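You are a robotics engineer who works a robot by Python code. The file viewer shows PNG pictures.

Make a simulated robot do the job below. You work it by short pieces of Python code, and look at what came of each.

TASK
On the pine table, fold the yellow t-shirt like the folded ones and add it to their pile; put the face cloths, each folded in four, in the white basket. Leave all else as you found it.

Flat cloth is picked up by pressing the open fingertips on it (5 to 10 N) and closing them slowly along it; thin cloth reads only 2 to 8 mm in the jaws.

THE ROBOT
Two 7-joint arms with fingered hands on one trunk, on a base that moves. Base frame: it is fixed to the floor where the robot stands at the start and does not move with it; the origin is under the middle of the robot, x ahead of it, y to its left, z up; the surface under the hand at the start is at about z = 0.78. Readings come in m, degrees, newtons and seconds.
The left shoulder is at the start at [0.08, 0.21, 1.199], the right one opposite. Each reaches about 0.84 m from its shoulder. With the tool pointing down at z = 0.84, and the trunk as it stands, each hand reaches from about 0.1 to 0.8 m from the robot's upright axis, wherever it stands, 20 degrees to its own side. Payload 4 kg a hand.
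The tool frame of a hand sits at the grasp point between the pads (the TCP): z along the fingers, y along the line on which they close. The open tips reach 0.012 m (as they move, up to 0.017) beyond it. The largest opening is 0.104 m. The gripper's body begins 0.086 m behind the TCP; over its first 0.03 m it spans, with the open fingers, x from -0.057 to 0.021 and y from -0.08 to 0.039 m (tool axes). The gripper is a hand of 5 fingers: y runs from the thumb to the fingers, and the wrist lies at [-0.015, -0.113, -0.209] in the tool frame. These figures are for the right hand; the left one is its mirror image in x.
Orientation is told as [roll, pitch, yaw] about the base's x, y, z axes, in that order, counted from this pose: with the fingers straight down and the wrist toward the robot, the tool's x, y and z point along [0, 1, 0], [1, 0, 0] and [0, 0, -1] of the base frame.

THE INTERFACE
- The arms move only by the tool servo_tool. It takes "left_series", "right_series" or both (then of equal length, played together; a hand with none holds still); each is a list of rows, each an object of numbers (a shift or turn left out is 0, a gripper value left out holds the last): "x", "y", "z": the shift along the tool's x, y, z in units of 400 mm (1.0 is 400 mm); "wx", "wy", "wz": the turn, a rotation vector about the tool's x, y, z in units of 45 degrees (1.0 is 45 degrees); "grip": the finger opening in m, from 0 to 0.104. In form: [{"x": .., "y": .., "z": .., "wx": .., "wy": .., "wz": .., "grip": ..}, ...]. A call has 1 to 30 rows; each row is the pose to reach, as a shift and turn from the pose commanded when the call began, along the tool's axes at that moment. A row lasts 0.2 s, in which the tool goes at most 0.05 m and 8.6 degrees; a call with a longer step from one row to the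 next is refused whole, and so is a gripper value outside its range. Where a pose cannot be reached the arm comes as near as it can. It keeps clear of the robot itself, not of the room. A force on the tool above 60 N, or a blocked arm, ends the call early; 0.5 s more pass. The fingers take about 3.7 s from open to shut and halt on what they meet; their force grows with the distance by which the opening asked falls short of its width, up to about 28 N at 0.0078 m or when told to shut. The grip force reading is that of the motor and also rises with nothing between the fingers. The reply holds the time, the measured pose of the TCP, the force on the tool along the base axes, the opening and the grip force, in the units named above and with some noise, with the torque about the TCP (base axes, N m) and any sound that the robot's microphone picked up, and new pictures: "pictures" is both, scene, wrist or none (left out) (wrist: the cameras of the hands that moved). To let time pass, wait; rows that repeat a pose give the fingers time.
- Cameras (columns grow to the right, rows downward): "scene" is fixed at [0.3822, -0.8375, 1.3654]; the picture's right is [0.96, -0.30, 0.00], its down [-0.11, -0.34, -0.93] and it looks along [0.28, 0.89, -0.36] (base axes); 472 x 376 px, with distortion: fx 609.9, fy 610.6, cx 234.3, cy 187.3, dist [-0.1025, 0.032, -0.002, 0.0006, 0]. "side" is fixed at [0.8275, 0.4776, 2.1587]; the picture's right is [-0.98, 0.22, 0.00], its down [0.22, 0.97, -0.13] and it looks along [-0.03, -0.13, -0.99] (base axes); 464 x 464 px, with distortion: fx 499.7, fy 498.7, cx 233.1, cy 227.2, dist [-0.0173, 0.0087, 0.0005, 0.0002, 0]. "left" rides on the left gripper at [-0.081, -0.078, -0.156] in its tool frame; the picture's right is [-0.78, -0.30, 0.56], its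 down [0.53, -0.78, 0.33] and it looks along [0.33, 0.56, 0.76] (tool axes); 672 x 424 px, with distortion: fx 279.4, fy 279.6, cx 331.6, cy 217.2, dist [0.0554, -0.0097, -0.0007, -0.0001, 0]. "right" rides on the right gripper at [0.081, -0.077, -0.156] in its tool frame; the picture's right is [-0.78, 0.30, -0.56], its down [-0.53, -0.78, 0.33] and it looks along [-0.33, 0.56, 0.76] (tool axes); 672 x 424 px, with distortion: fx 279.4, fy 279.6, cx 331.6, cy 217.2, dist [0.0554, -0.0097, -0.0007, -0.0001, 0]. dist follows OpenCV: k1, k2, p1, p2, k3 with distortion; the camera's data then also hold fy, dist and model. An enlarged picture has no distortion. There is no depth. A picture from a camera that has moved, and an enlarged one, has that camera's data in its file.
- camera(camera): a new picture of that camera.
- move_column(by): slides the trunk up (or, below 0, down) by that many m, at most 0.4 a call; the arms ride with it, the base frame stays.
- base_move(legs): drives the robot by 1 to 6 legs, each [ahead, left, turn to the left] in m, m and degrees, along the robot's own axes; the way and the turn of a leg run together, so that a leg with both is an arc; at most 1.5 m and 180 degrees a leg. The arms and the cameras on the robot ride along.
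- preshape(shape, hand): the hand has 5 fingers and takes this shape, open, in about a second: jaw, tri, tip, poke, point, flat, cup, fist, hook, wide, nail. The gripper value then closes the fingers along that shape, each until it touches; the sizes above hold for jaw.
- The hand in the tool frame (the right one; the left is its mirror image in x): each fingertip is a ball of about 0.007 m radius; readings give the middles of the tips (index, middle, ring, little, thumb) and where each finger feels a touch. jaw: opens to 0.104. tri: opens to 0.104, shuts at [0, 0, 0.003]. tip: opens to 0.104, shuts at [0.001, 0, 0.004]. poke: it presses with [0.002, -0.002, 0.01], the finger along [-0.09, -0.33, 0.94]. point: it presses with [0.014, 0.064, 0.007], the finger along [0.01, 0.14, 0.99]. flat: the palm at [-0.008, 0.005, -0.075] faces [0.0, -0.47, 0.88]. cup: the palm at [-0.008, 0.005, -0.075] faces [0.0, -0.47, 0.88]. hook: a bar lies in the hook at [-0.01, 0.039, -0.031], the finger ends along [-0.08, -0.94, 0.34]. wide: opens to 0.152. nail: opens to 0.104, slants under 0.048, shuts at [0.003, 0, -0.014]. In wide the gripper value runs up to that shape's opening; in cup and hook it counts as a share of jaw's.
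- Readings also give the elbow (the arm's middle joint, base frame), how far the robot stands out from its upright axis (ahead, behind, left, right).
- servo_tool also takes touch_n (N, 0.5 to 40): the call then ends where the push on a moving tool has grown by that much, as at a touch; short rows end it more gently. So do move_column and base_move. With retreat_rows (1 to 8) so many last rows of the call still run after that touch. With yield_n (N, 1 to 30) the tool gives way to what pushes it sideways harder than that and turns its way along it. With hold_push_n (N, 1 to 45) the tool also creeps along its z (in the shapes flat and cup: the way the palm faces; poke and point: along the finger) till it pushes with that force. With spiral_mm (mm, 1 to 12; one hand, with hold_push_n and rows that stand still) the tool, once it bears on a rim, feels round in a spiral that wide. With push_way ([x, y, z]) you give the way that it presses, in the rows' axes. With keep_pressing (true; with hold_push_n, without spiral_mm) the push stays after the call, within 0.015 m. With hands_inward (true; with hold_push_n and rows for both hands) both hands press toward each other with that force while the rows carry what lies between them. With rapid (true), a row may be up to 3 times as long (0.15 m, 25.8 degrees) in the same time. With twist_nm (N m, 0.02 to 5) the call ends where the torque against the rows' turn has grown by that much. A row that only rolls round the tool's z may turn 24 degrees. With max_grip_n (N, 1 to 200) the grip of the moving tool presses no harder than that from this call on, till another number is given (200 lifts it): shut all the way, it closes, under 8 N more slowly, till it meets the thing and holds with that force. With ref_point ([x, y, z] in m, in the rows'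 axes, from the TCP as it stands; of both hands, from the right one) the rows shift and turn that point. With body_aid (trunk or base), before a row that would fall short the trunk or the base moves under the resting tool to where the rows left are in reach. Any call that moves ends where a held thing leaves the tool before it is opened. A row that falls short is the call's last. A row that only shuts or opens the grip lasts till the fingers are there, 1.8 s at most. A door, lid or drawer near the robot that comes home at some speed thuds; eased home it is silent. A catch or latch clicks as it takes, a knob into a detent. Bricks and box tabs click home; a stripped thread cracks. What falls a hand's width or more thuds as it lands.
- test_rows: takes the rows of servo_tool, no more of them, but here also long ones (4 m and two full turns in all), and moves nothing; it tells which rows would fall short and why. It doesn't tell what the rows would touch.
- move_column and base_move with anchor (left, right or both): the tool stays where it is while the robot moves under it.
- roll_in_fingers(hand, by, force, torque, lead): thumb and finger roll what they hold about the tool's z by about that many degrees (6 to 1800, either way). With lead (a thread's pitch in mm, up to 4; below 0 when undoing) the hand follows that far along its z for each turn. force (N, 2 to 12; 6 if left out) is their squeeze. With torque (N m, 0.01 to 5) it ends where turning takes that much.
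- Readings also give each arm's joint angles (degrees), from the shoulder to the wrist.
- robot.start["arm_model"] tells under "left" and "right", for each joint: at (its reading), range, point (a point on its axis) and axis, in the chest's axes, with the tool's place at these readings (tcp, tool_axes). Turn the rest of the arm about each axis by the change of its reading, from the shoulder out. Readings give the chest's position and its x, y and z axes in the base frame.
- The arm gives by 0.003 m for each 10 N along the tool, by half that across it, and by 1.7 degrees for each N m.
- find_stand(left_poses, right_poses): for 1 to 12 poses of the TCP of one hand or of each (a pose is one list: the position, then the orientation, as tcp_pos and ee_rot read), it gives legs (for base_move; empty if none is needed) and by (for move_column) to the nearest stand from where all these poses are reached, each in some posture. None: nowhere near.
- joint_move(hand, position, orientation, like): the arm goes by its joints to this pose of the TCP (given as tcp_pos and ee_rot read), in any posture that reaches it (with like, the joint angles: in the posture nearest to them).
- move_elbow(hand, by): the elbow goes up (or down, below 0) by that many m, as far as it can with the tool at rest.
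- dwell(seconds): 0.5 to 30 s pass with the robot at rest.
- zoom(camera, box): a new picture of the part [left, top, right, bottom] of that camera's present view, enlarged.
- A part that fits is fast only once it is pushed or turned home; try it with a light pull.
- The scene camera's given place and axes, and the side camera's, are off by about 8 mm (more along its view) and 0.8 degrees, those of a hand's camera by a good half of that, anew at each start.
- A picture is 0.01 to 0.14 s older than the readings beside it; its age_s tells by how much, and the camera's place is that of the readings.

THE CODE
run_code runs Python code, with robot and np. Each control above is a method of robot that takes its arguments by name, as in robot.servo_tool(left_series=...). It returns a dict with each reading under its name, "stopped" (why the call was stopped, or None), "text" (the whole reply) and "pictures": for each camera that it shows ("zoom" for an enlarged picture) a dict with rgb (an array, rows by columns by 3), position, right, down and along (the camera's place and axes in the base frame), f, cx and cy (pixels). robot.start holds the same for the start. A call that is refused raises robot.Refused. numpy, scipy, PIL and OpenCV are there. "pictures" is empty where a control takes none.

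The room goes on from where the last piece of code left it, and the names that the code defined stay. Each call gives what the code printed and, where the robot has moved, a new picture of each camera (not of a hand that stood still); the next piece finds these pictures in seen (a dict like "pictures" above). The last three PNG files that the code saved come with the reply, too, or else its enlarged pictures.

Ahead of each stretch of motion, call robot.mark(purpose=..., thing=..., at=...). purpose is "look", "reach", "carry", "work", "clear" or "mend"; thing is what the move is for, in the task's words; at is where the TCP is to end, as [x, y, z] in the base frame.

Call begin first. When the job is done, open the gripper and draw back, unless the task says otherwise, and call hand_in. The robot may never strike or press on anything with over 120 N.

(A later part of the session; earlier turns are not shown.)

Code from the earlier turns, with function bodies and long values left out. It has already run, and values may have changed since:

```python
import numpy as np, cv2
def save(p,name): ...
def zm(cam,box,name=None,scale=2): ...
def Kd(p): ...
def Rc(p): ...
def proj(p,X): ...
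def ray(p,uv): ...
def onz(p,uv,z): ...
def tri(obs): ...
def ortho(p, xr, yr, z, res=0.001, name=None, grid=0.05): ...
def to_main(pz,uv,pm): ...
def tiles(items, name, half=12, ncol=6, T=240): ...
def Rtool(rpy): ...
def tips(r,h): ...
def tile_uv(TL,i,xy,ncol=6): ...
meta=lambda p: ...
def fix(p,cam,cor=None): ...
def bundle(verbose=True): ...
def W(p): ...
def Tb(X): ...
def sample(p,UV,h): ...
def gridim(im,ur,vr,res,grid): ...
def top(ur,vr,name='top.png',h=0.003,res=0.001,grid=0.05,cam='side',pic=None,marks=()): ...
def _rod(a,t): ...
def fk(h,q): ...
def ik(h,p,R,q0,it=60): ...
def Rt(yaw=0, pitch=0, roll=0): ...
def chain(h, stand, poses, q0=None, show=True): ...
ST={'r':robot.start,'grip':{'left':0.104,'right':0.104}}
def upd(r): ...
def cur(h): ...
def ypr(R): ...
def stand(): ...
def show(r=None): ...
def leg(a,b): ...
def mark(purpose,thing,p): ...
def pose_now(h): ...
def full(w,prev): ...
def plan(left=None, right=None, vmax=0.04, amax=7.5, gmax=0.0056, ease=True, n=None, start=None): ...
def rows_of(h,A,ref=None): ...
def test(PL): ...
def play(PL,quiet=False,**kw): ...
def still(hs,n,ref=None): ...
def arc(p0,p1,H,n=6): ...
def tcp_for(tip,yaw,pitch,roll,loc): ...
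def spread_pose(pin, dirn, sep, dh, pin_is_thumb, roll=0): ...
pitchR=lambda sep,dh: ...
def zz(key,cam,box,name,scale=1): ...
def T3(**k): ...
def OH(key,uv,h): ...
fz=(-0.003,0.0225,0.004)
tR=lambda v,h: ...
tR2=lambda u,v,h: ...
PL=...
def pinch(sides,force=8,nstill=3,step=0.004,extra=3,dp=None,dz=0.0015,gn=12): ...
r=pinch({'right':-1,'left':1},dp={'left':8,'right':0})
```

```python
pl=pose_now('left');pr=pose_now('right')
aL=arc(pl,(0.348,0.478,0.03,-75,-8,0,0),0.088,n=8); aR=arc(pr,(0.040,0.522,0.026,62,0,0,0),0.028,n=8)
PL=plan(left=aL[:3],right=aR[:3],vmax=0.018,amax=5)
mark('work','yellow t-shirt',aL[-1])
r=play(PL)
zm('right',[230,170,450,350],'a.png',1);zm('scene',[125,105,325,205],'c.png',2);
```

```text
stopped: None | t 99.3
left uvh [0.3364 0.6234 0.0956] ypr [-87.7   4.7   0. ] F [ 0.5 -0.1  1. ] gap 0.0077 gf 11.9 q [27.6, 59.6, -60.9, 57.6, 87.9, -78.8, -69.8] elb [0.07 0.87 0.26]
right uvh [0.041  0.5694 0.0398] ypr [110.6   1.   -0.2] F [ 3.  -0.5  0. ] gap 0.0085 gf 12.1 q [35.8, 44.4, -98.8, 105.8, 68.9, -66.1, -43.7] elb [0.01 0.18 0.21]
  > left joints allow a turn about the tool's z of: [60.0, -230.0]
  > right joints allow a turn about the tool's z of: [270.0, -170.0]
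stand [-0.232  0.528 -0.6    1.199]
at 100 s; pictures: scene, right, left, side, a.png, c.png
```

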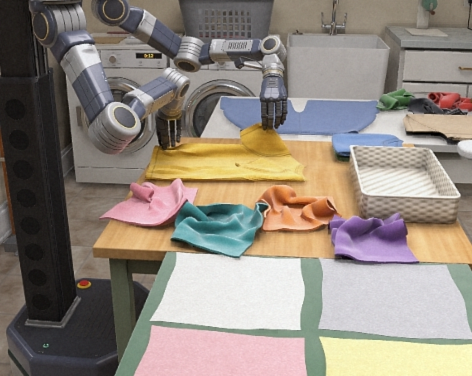

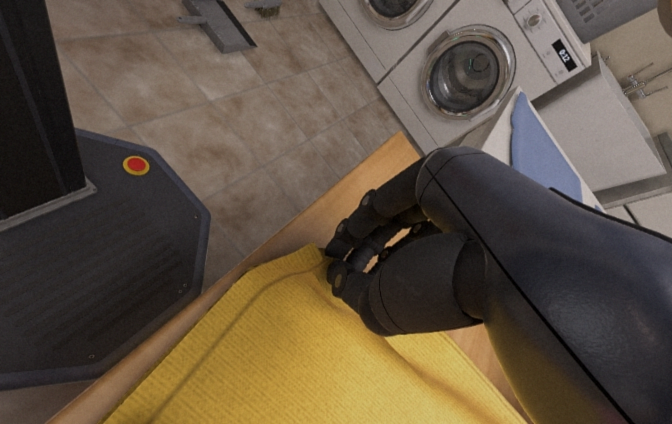

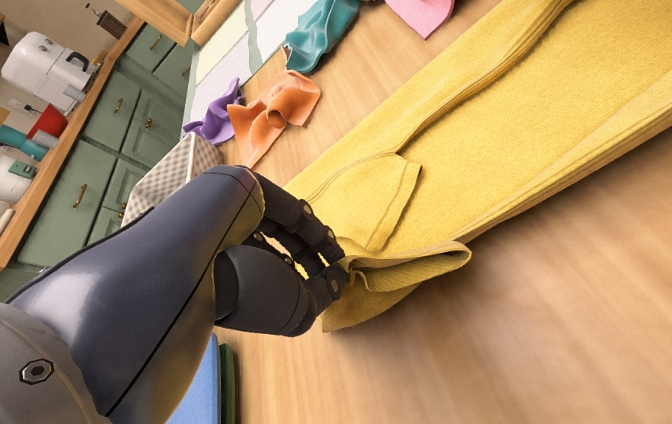

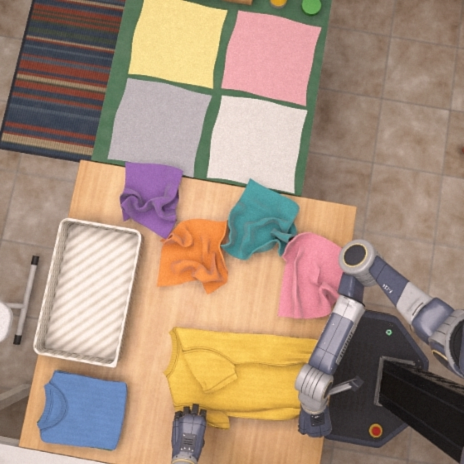

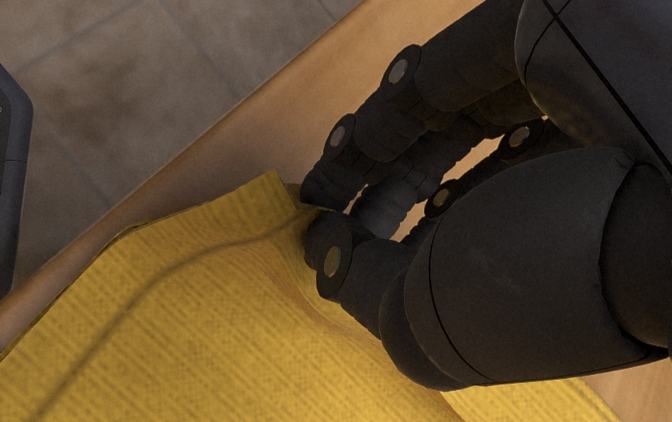

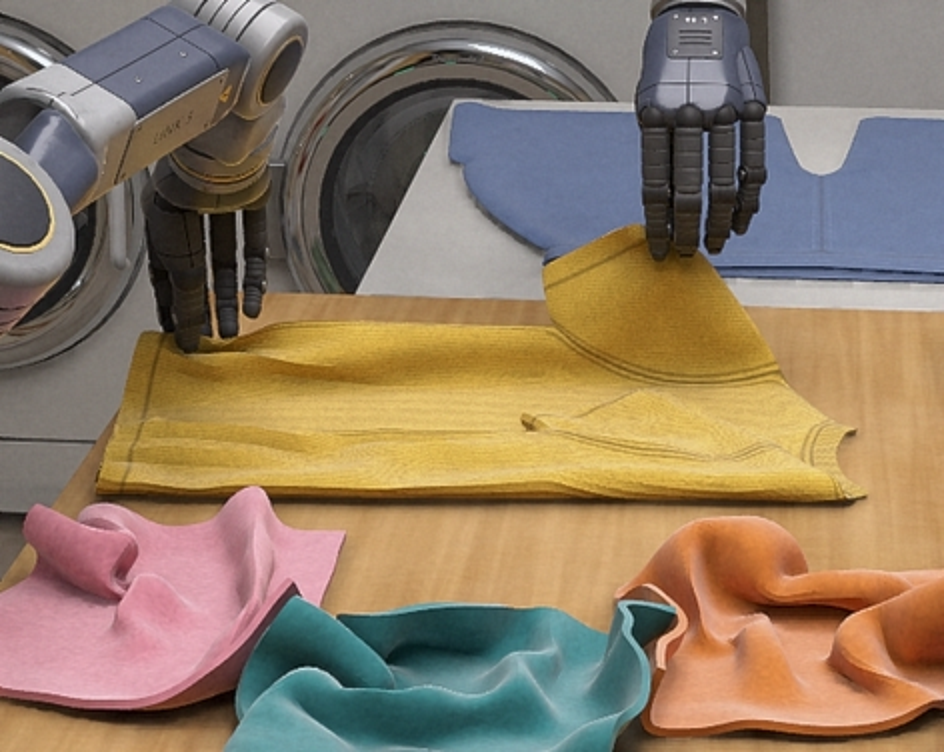

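```python
top((-0.03,0.52),(0.30,0.82),'c.png',res=0.0007)
zm('left',[380,0,672,280],'b.png',2);
```

```text
at 100 s; pictures: c.png, b.png
```

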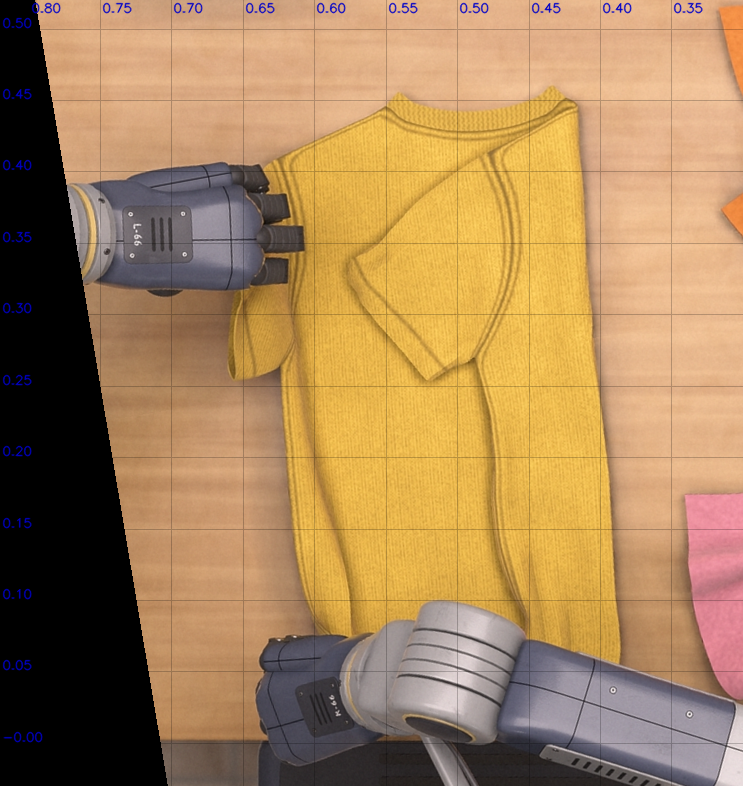

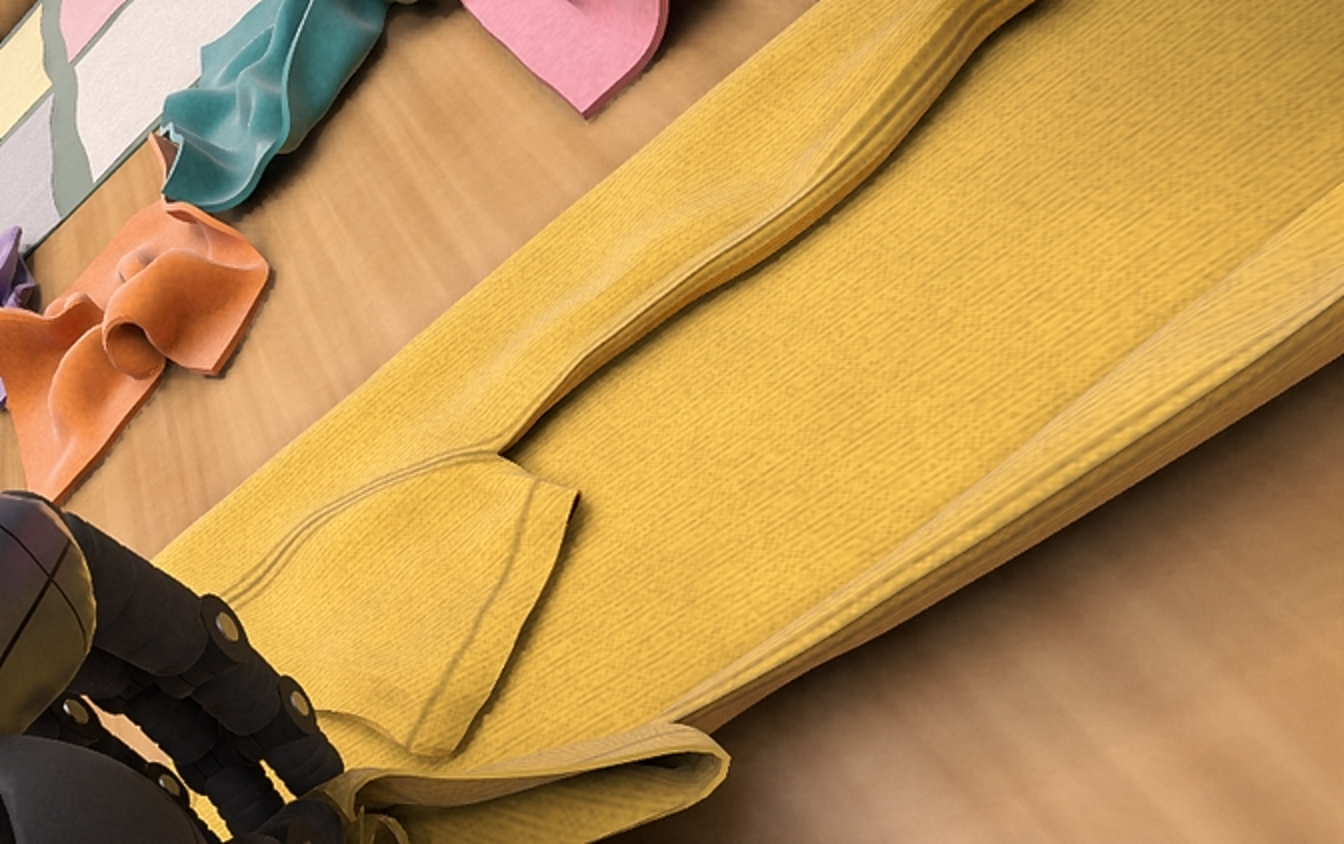

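```python
PL=plan(right=[(0.040,0.570,0.066,102,15,0,0),(0.041,0.552,0.072,90,27,0,0),(0.042,0.527,0.06,80,35,0,0),(0.043,0.512,0.036,74,38,0,0)],
        left=[(0.339,0.587,0.106,-85,2,0,0),(0.342,0.548,0.103,-82,-1,0,0),(0.346,0.505,0.075,-78,-5,0,0),(0.348,0.484,0.036,-75,-8,0,0)],vmax=0.018,amax=5)
test(PL)
r=play(PL)
top((-0.03,0.52),(0.30,0.82),'c.png',res=0.0007)
zm('right',[200,150,450,350],'a.png',1);zm('left',[260,60,600,380],'b.png',2);
```

```text
rows 15 | every row is in reach
left fingertips at the last pose, as now bent (base frame): [[0.926, 0.632, 0.81], [0.942, 0.632, 0.811], [0.96, 0.632, 0.815], [0.973, 0.626, 0.826], [0.932, 0.644, 0.816]]
right fingertips at the last pose, as now bent (base frame): [[0.664, 0.793, 0.818], [0.677, 0.783, 0.82], [0.686, 0.769, 0.82], [0.695, 0.754, 0.83], [0.66, 0.78, 0.814]]
stopped: None | t 103.3
left uvh [0.3487 0.484  0.0347] ypr [-75.   -8.    0.1] F [1.9 3.  0.3] gap 0.0077 gf 12.0 q [2.4, 62.6, -67.2, 44.6, 74.3, -62.2, -42.3] elb [0.11 0.77 0.27]
right uvh [0.0435 0.5112 0.0354] ypr [74.2 37.8 -0.4] F [4.4 1.6 2.8] gap 0.0083 gf 11.4 q [105.9, 44.6, -146.1, 107.7, 117.0, -33.1, -103.5] elb [-0.22  0.11  0.22]
  > left joints allow a turn about the tool's z of: [30.0, -130.0]
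  > right joints allow a turn about the tool's z of: [0.0, -250.0]
stand [-0.232  0.528 -0.6    1.198]
at 103 s; pictures: scene, right, left, side, c.png, a.png, b.png
```

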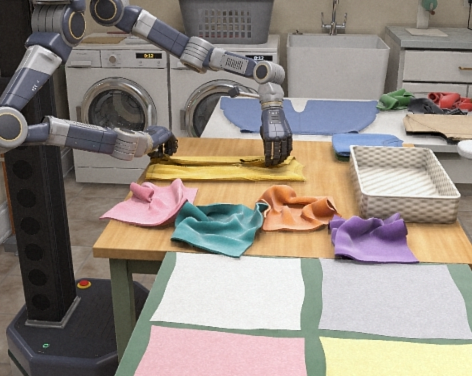

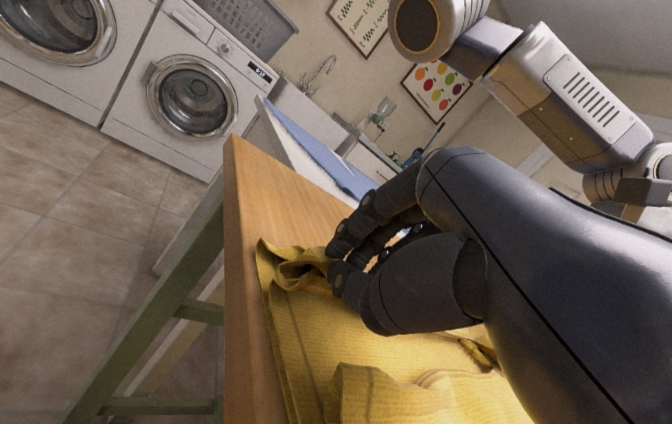

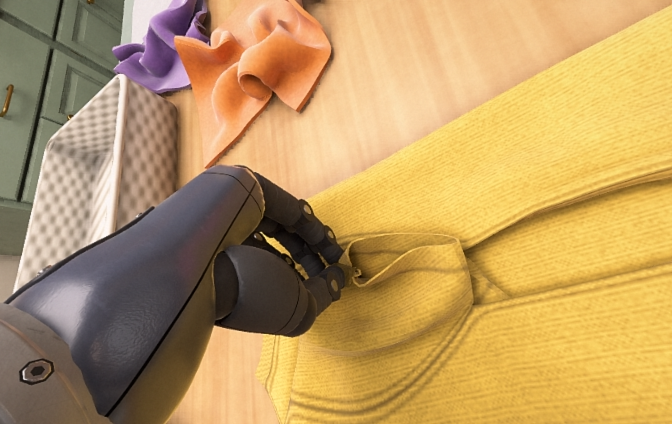

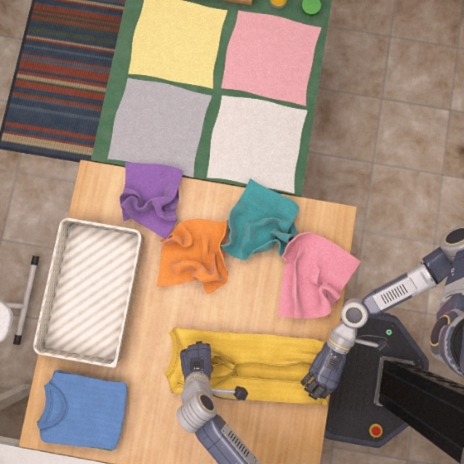

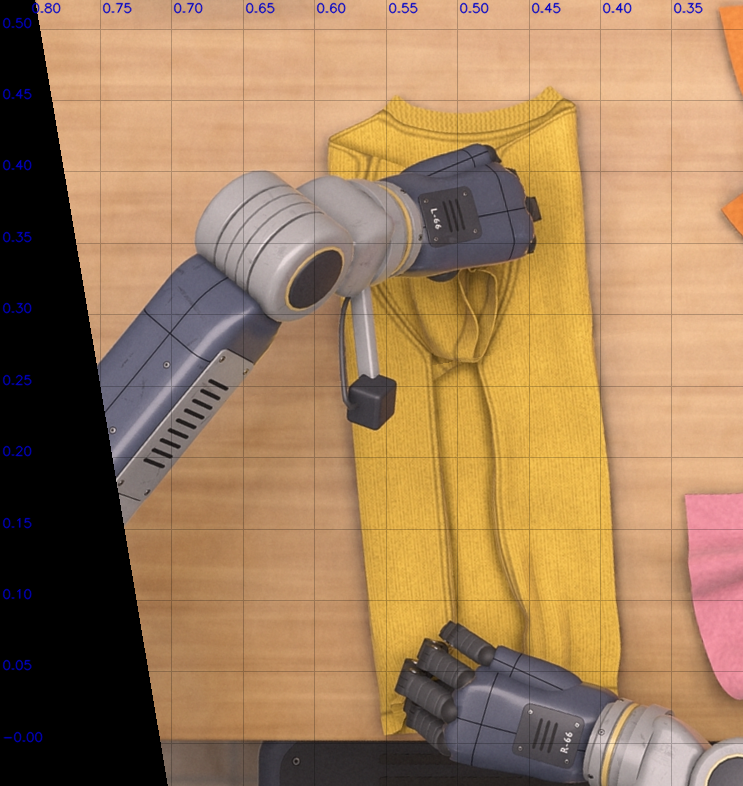

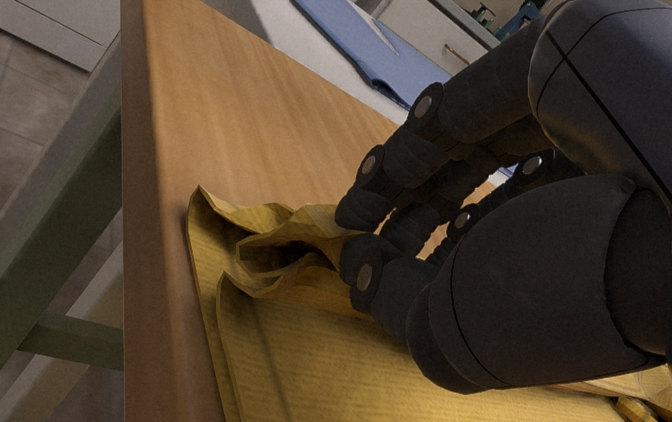

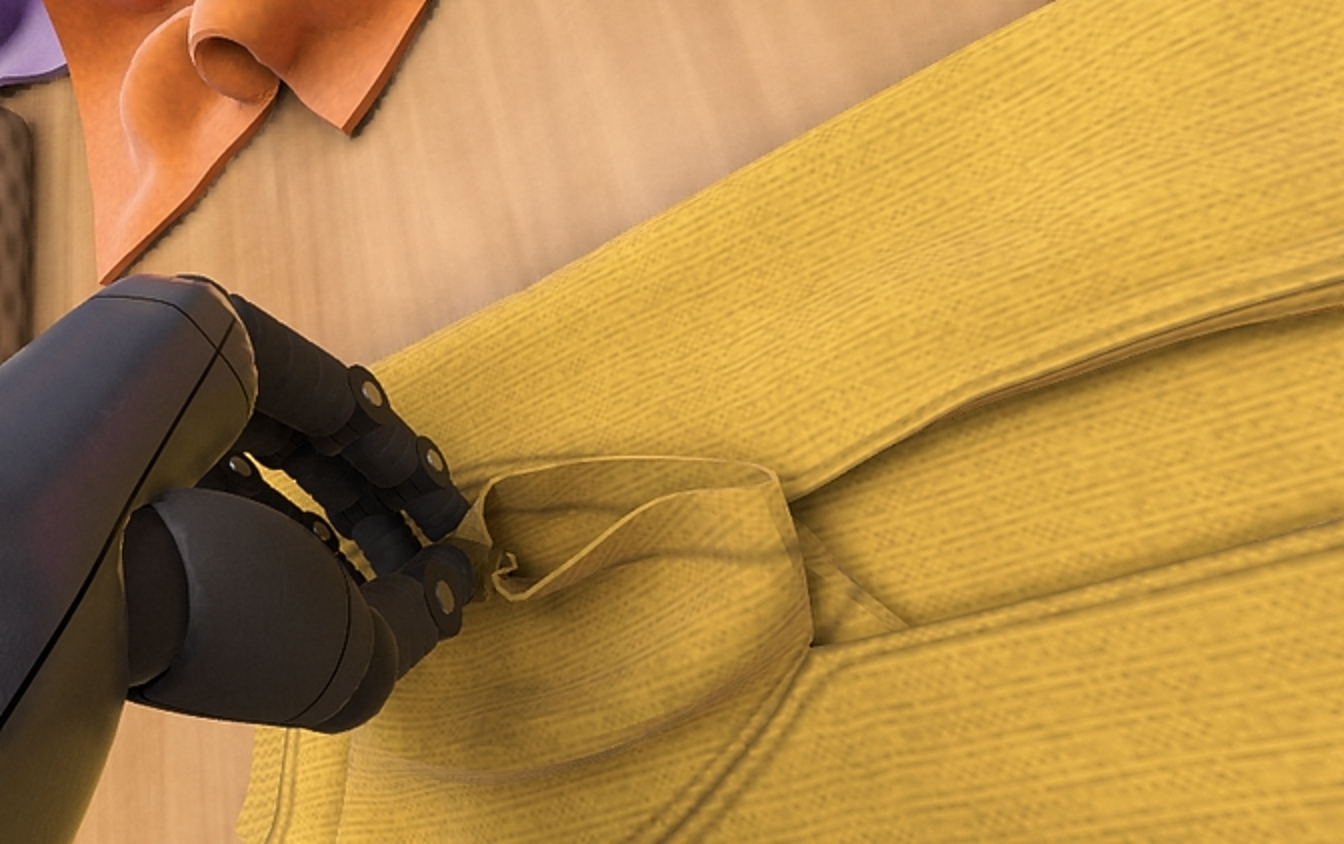

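```python
PL=plan(left=[(0.351,0.463,0.036,-76,-32,0,0)],right=[(0.042,0.504,0.030,76,36,0,0)],vmax=0.01,amax=5)
test(PL)
r=play(PL,quiet=True)
zm('left',[260,130,520,380],'a.png',1)
PL=plan(left=[(0.351,0.458,0.039,-76,-26,0,0.02)],right=[(0.042,0.496,0.034,78,30,0,0.02)],vmax=0.01,amax=4,ease=False)
r=play(PL)
for h in('left','right'): print(Tb(tips(r,h)).round(4).tolist())
zm('left',[260,130,520,380],'b.png',1);zm('right',[200,150,450,350],'c.png',1);
```

```text
rows 7 | left hand would fall short: row 7 (row 7: joint 4 at its end (1 is at the shoulder); short by 0.003 m and 2.0 degrees; the last pose is in reach with the trunk moved by -0.05 m; with body_aid the robot looks for a place from which the rows are in reach)
left fingertips at the last pose, as now bent (base frame): [[0.92, 0.615, 0.808], [0.936, 0.613, 0.81], [0.954, 0.612, 0.814], [0.967, 0.602, 0.823], [0.926, 0.623, 0.819]]
right fingertips at the last pose, as now bent (base frame): [[0.66, 0.787, 0.813], [0.673, 0.778, 0.814], [0.683, 0.764, 0.814], [0.692, 0.75, 0.824], [0.656, 0.774, 0.808]]
stopped: None | t 107.7
left uvh [0.3497 0.4599 0.0395] ypr [-75.9 -26.1  -0.2] F [ 1.9  2.4 -0.7] gap 0.0187 gf 0.1 q [-20.1, 73.5, -69.1, 15.0, 73.4, -71.2, -43.2] elb [0.13 0.66 0.33]
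right uvh [0.0421 0.4968 0.034 ] ypr [78.  29.7  0.2] F [2.3 0.2 1.8] gap 0.0186 gf 0.1 q [83.3, 57.5, -140.9, 111.2, 125.0, -20.1, -98.1] elb [-0.13  0.06  0.27]
  > left joints allow a turn about the tool's z of: [0.0, -90.0]
  > right joints allow a turn about the tool's z of: [10.0, -250.0]
stand [-0.232  0.528 -0.6    1.199]
[[0.3471, 0.445, 0.0287], [0.3624, 0.4498, 0.0286], [0.3803, 0.4518, 0.0317], [0.396, 0.4483, 0.0426], [0.3454, 0.4768, 0.0446]]
[[0.0394, 0.5146, 0.0381], [0.0568, 0.5107, 0.0391], [0.071, 0.508, 0.0426], [0.0863, 0.4985, 0.0538], [0.0389, 0.4835, 0.0228]]
at 108 s; pictures: scene, right, left, side, a.png, b.png, c.png
```

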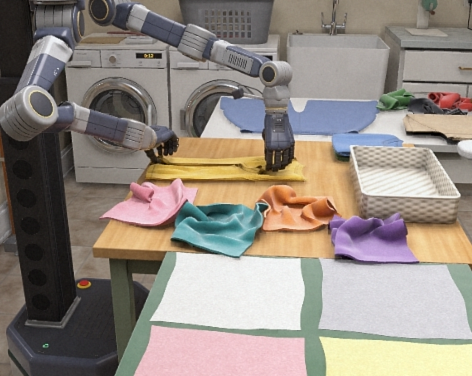

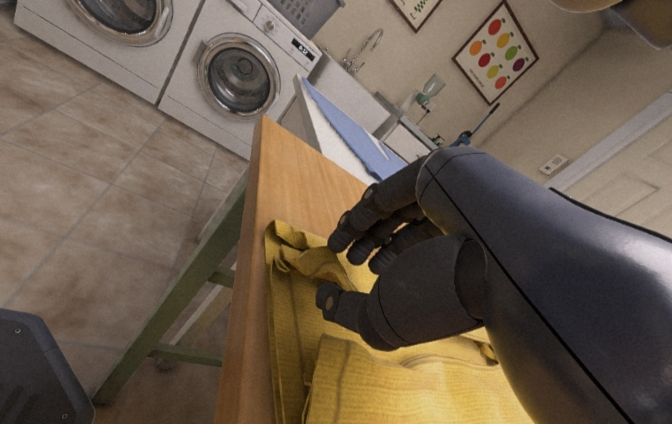

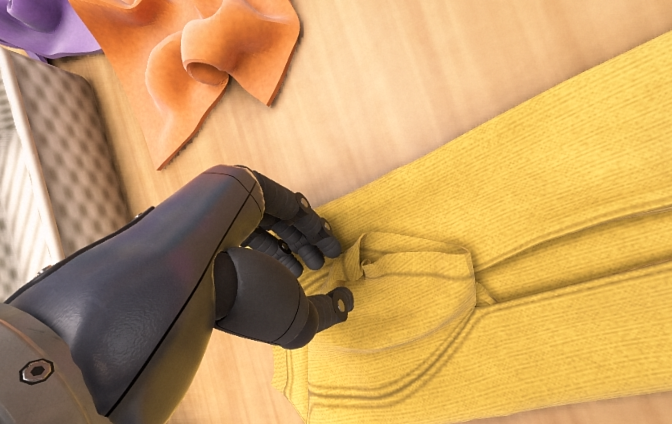

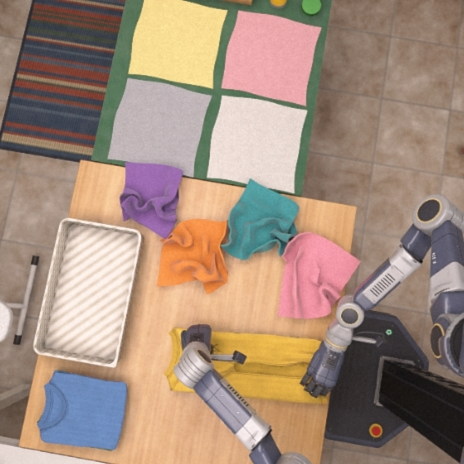

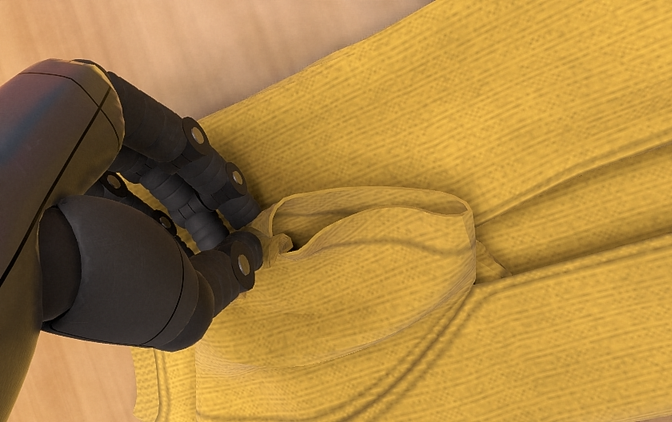

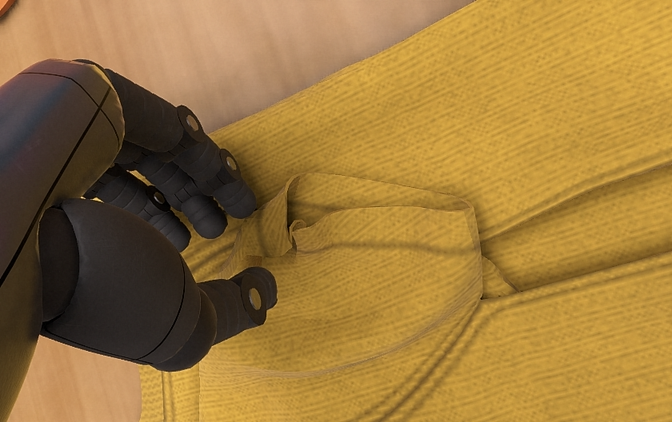

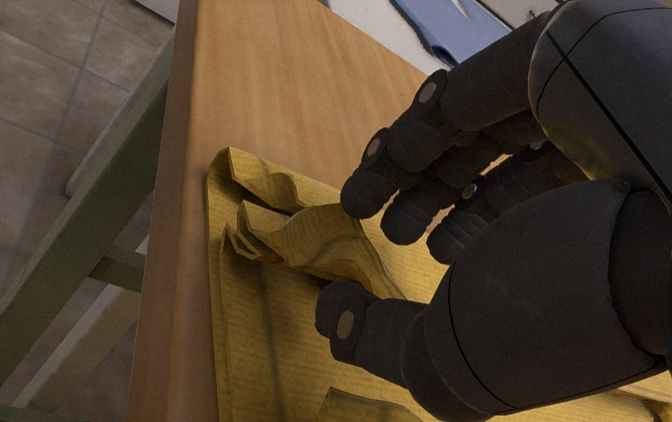

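```python
PL=plan(left=[(0.345,0.462,0.040,-80,-4,0,0.02),(0.343,0.45,0.033,-82,10,0,0.02),(0.340,0.415,0.033,-82,12,0,0.02),(0.325,0.405,0.05,-76,8,0,0.024)],
        right=[(0.042,0.497,0.033,78,15,0,0.02),(0.042,0.492,0.028,76,2,0,0.02),(0.043,0.465,0.029,70,0,0,0.02),(0.043,0.44,0.05,60,0,0,0.024)],vmax=0.016,amax=7)
test(PL)
mark('clear','yellow t-shirt',(0.325,0.405,0.13))
r=play(PL,quiet=True)
r=upd(robot.move_column(by=0.08)); show(r)
top((-0.03,0.52),(0.30,0.72),'c.png',res=0.0006)
zm('scene',[125,115,325,215],'b.png',2);
```

```text
rows 12 | every row is in reach
left fingertips at the last pose, as now bent (base frame): [[0.873, 0.559, 0.828], [0.889, 0.556, 0.828], [0.906, 0.553, 0.833], [0.92, 0.552, 0.845], [0.884, 0.592, 0.824]]
right fingertips at the last pose, as now bent (base frame): [[0.644, 0.73, 0.825], [0.654, 0.717, 0.826], [0.665, 0.705, 0.83], [0.675, 0.693, 0.842], [0.62, 0.704, 0.827]]
stopped: None | t 113.2
left uvh [0.3251 0.4043 0.1291] ypr [-76.2   7.9   0.3] F [2.8 0.9 1.5] gap 0.0227 gf 0.0 q [2.0, 56.3, -64.3, 52.4, 77.7, -50.4, -43.7] elb [0.1  0.76 0.32]
right uvh [0.0432 0.4397 0.1294] ypr [60.2 -0.1 -0.3] F [ 2.4 -0.3  0.2] gap 0.0221 gf 0.0 q [85.1, 53.3, -131.4, 130.3, 36.8, -52.1, -0.5] elb [-0.14  0.07  0.33]
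stand [-0.232  0.528 -0.6    1.278]
at 113 s; pictures: scene, right, left, side, c.png, b.png
```

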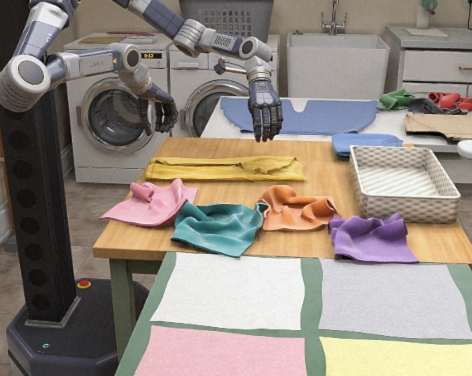

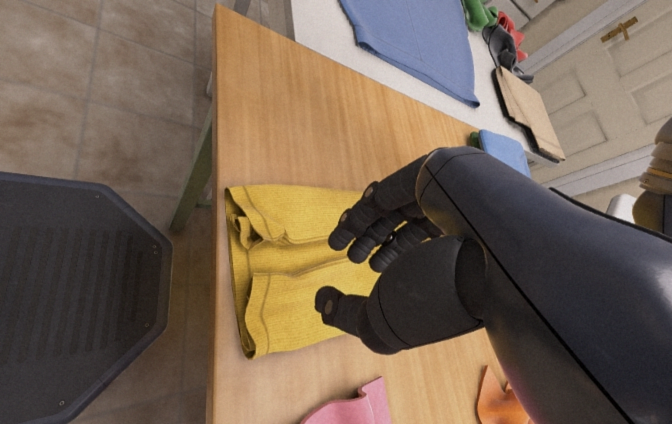

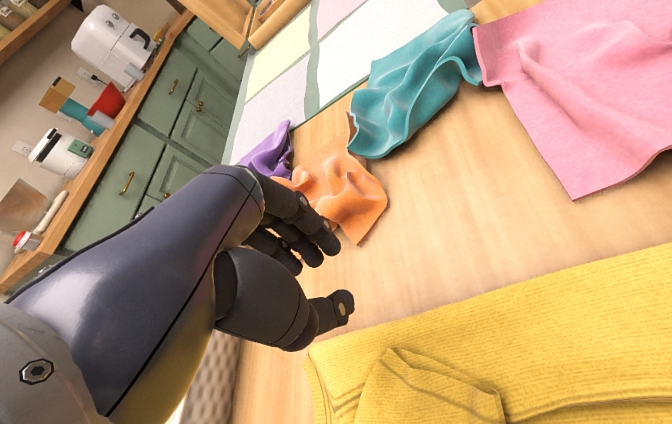

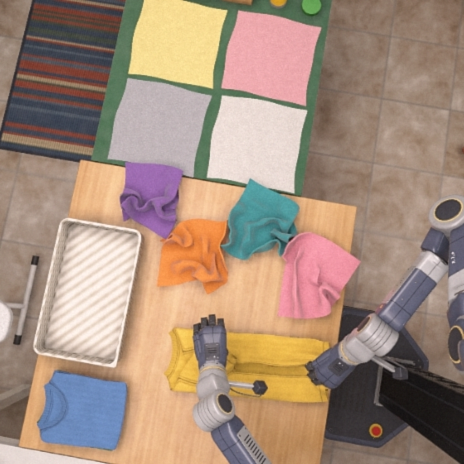

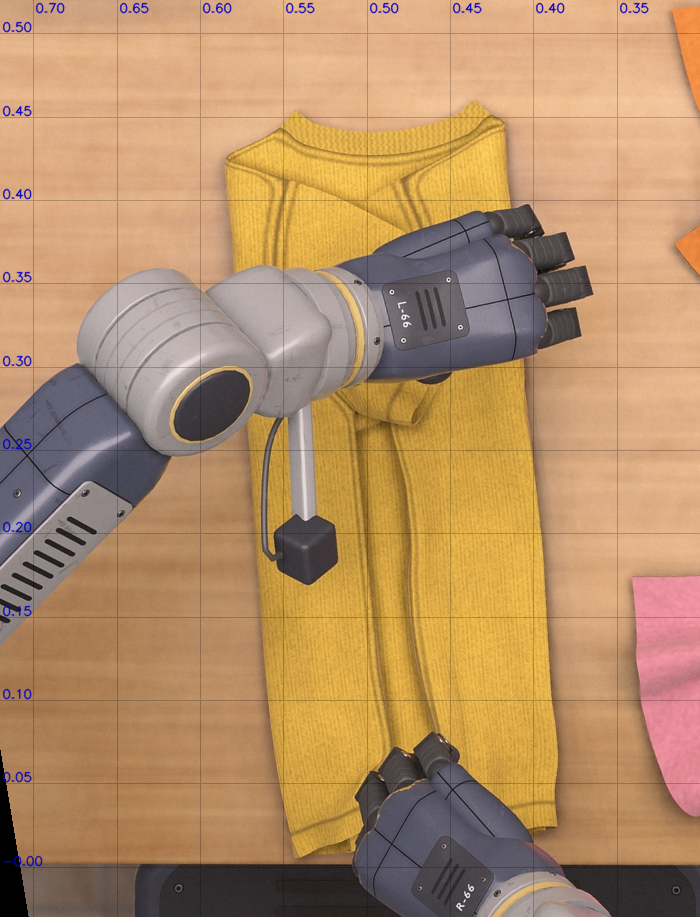

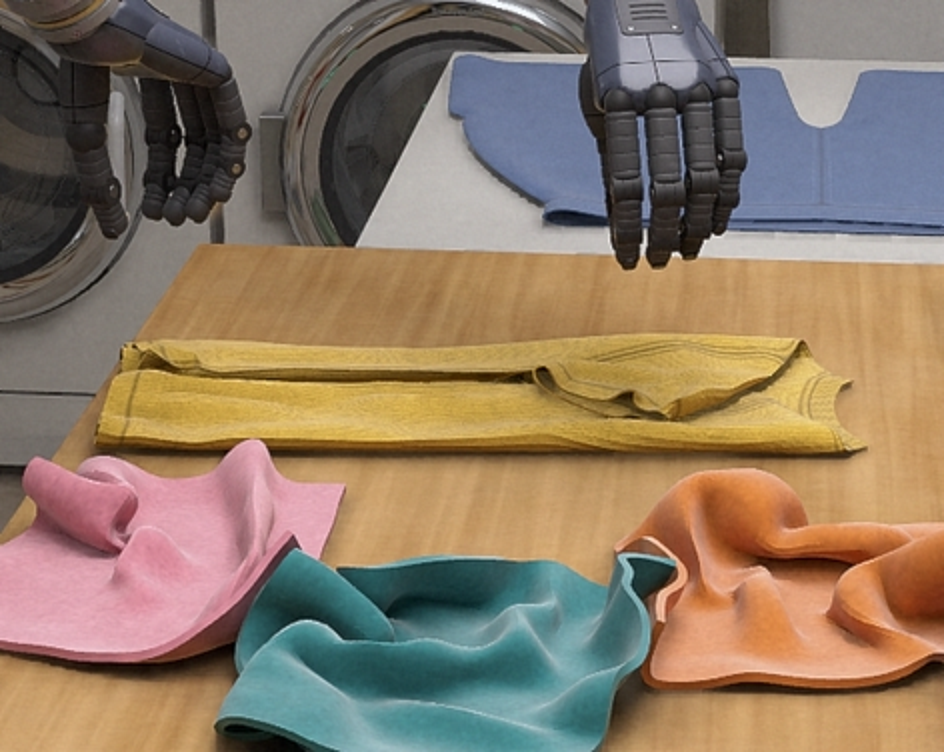

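```python
zz('r','right',[190,170,370,370],'a.png',2)
top((-0.03,0.13),(0.35,0.60),'b.png',res=0.0003,cam='right',h=0.008,grid=0.025)
s_=stand()
chain('right',s_,[(0.05,0.41,0.014,32,4,6),(0.23,0.42,0.19,32,-5,6),(0.41,0.435,0.04,32,-20,6),(0.41,0.435,0.04,45,-15,6)],q0=ST['r']['right_joint angles'])
chain('left',s_,[(0.035,0.525,0.014,-28,4,-6),(0.22,0.54,0.19,-28,-5,-6),(0.40,0.555,0.04,-28,-20,-6),(0.40,0.555,0.04,-45,-15,-6)],q0=ST['r']['left_joint angles']);
```

```text
right (0.05, 0.41, 0.014, 32, 4, 6) err 0.060 margin 0 [  82.   57. -147.  111.  -15.  -29.   69.] elb [-0.14  0.06  0.35] wr [-0.02  0.31  0.23]
right (0.23, 0.42, 0.19, 32, -5, 6) err 0.000 margin 43 [ 50.  67. -92. 104.  60. -61.  24.] elb [0.   0.09 0.38] wr [0.17 0.34 0.41]
right (0.41, 0.435, 0.04, 32, -20, 6) err 0.053 margin 0 [ -9.  69. -58.   2.  74. -55. -31.] elb [0.12 0.34 0.38] wr [0.4  0.41 0.29]
right (0.41, 0.435, 0.04, 45, -15, 6) err 0.029 margin 0 [ -7.  68. -47.   2.  69. -55. -48.] elb [0.12 0.33 0.37] wr [0.4  0.38 0.28]
left (0.035, 0.525, 0.014, -28, 4, -6) err 0.000 margin 2 [  43.   45. -145.  107.  -19.  -59.   96.] elb [0.01 0.9  0.3 ] wr [-0.06  0.62  0.21]
left (0.22, 0.54, 0.19, -28, -5, -6) err 0.000 margin 44 [ 34.  65. -91. 103.  47. -68.  46.] elb [0.06 0.9  0.37] wr [0.15 0.62 0.41]
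left (0.4, 0.555, 0.04, -28, -20, -6) err 0.000 margin 2 [-12.  67. -61.   4.  70. -53. -15.] elb [0.12 0.7  0.37] wr [0.39 0.6  0.27]
left (0.4, 0.555, 0.04, -45, -15, -6) err 0.000 margin 4 [ -9.  65. -50.   6.  67. -54. -37.] elb [0.11 0.71 0.36] wr [0.39 0.62 0.27]
at 113 s; pictures: a.png, b.png
```

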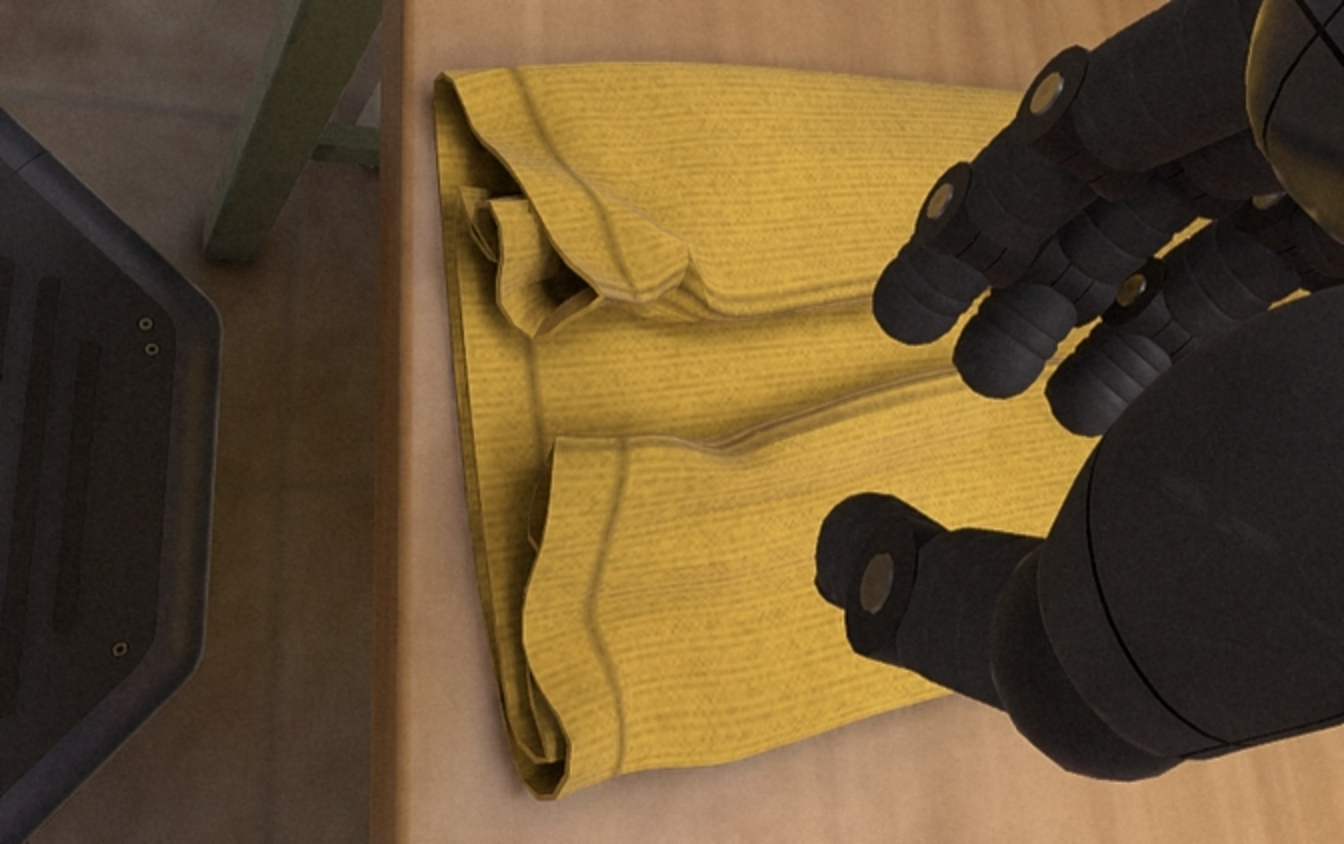

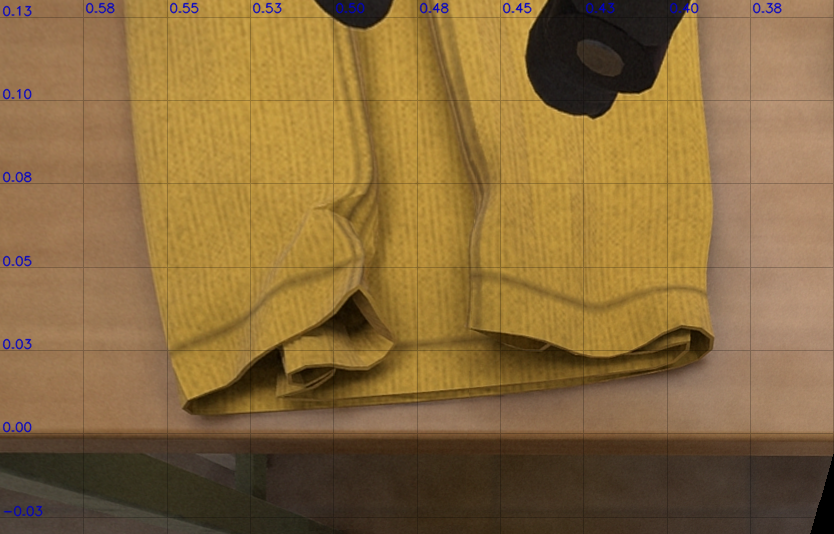

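```python
def corner_pose(c,head,g,h,pitch,roll,inset=0.007,thumb_out=True):
    # c: corner (u,v); head: inward heading; the outer pad stands `inset` inside the corner
    d=np.array([np.cos(np.radians(head)),np.sin(np.radians(head))]); p=np.array(c)+d*(inset+(g+0.0145)/2)
    return (p[0],p[1],h,head if thumb_out else head-180,pitch,roll,g)
for yr,yl in((40,-34),(50,-42)):
    cR=corner_pose((0.025,0.388),yr,0.036,0.03,5,6,0.008); cL=corner_pose((0.007,0.543),yl,0.036,0.03,5,-6,0.008)
    print(np.round(cR,3),np.round(cL,3))
    PL=plan(right=[cR[:2]+(0.09,)+cR[3:],cR,(0.23,0.425,0.19,38,0,8),(0.41,0.437,0.045,32,-5,8)],left=[(0.1,0.56,0.11,-50,5,-6,0.036),cL,(0.22,0.54,0.19,-34,0,-8),(0.40,0.555,0.045,-28,-5,-8)])
    test(PL)
```

```text
[5.00e-02 4.09e-01 3.00e-02 4.00e+01 5.00e+00 6.00e+00 3.60e-02] [ 3.50e-02  5.24e-01  3.00e-02 -3.40e+01  5.00e+00 -6.00e+00  3.60e-02]
rows 25 | right hand would fall short: row 10, 11 (row 10: joint 3 at its end (1 is at the shoulder); short by 0.02 m and 0.0 degrees; the last pose is in reach with the trunk moved by -0.05 m; with body_aid the robot looks for a place from which the rows are in reach)
left fingertips at the last pose, as now bent (base frame): [[1.015, 0.667, 0.821], [1.027, 0.678, 0.818], [1.042, 0.688, 0.82], [1.056, 0.697, 0.83], [0.995, 0.701, 0.824]]
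right fingertips at the last pose, as now bent (base frame): [[0.989, 0.582, 0.819], [0.992, 0.566, 0.818], [0.994, 0.55, 0.819], [1.0, 0.533, 0.829], [0.952, 0.57, 0.824]]
[4.60e-02 4.13e-01 3.00e-02 5.00e+01 5.00e+00 6.00e+00 3.60e-02] [ 3.20e-02  5.21e-01  3.00e-02 -4.20e+01  5.00e+00 -6.00e+00  3.60e-02]
rows 25 | every row is in reach
left fingertips at the last pose, as now bent (base frame): [[1.015, 0.667, 0.821], [1.027, 0.678, 0.818], [1.042, 0.688, 0.82], [1.056, 0.697, 0.83], [0.995, 0.701, 0.824]]
right fingertips at the last pose, as now bent (base frame): [[0.989, 0.582, 0.819], [0.992, 0.566, 0.818], [0.994, 0.55, 0.819], [1.0, 0.533, 0.829], [0.952, 0.57, 0.824]]
at 113 s; pictures: scene, side
```

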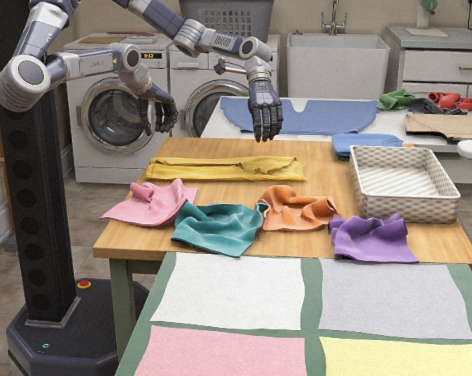

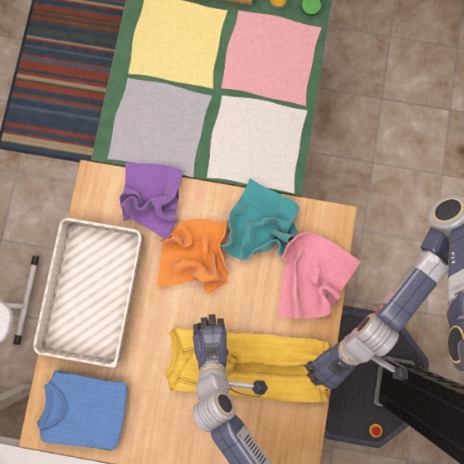

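```python
cR=corner_pose((0.025,0.388),50,0.04,0.036,5,5,0.008); cL=corner_pose((0.007,0.543),-42,0.04,0.036,5,-5,0.008)
lo=lambda c,h: c[:2]+(h,)+c[3:]
PL=plan(right=[(0.046,0.415,0.11,54,3,3,0.03),lo(cR,0.07),cR,lo(cR,0.019)],left=[(0.19,0.55,0.125,-58,6,-3,0.03),(0.05,0.535,0.075,-44,5,-5,0.04),cL,lo(cL,0.019)],vmax=0.035)
test(PL)
mark('reach','yellow t-shirt',lo(cR,0.015))
r=play(PL)
for h in('left','right'): print(Tb(tips(r,h)).round(4).tolist())
zm('right',[230,170,450,370],'a.png',1);zm('left',[230,170,450,370],'b.png',1);
```

```text
rows 15 | every row is in reach
left fingertips at the last pose, as now bent (base frame): [[0.658, 0.772, 0.798], [0.673, 0.779, 0.796], [0.689, 0.786, 0.799], [0.703, 0.793, 0.809], [0.646, 0.81, 0.795]]
right fingertips at the last pose, as now bent (base frame): [[0.643, 0.706, 0.797], [0.65, 0.691, 0.796], [0.658, 0.676, 0.799], [0.667, 0.661, 0.809], [0.611, 0.682, 0.795]]
stopped: None | t 116.7
left uvh [0.033  0.5191 0.0198] ypr [-42.    5.2  -5.2] F [1.3 1.9 0.6] gap 0.0386 gf 0.0 q [63.3, 39.6, -146.9, 108.1, -14.2, -43.7, 63.0] elb [-0.07  0.93  0.28]
right uvh [0.0489 0.4172 0.0206] ypr [50.3  5.5  5.3] F [1.7 0.8 1. ] gap 0.0406 gf 0.0 q [96.9, 51.2, -146.8, 109.0, 42.0, -23.8, -11.4] elb [-0.19  0.08  0.32]
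  > left joints allow a turn about the tool's z of: [320.0, -230.0]
  > right joints allow a turn about the tool's z of: [0.0, -20.0]
stand [-0.232  0.528 -0.6    1.279]
[[0.0494, 0.4962, 0.0189], [0.0605, 0.5087, 0.0172], [0.0725, 0.5208, 0.0192], [0.0827, 0.5327, 0.0302], [0.0128, 0.5384, 0.0143]]
[[0.0609, 0.4421, 0.0195], [0.0748, 0.4317, 0.0176], [0.0886, 0.4207, 0.0205], [0.1016, 0.4115, 0.0315], [0.0312, 0.3971, 0.015]]
at 117 s; pictures: scene, right, left, side, a.png, b.png
```

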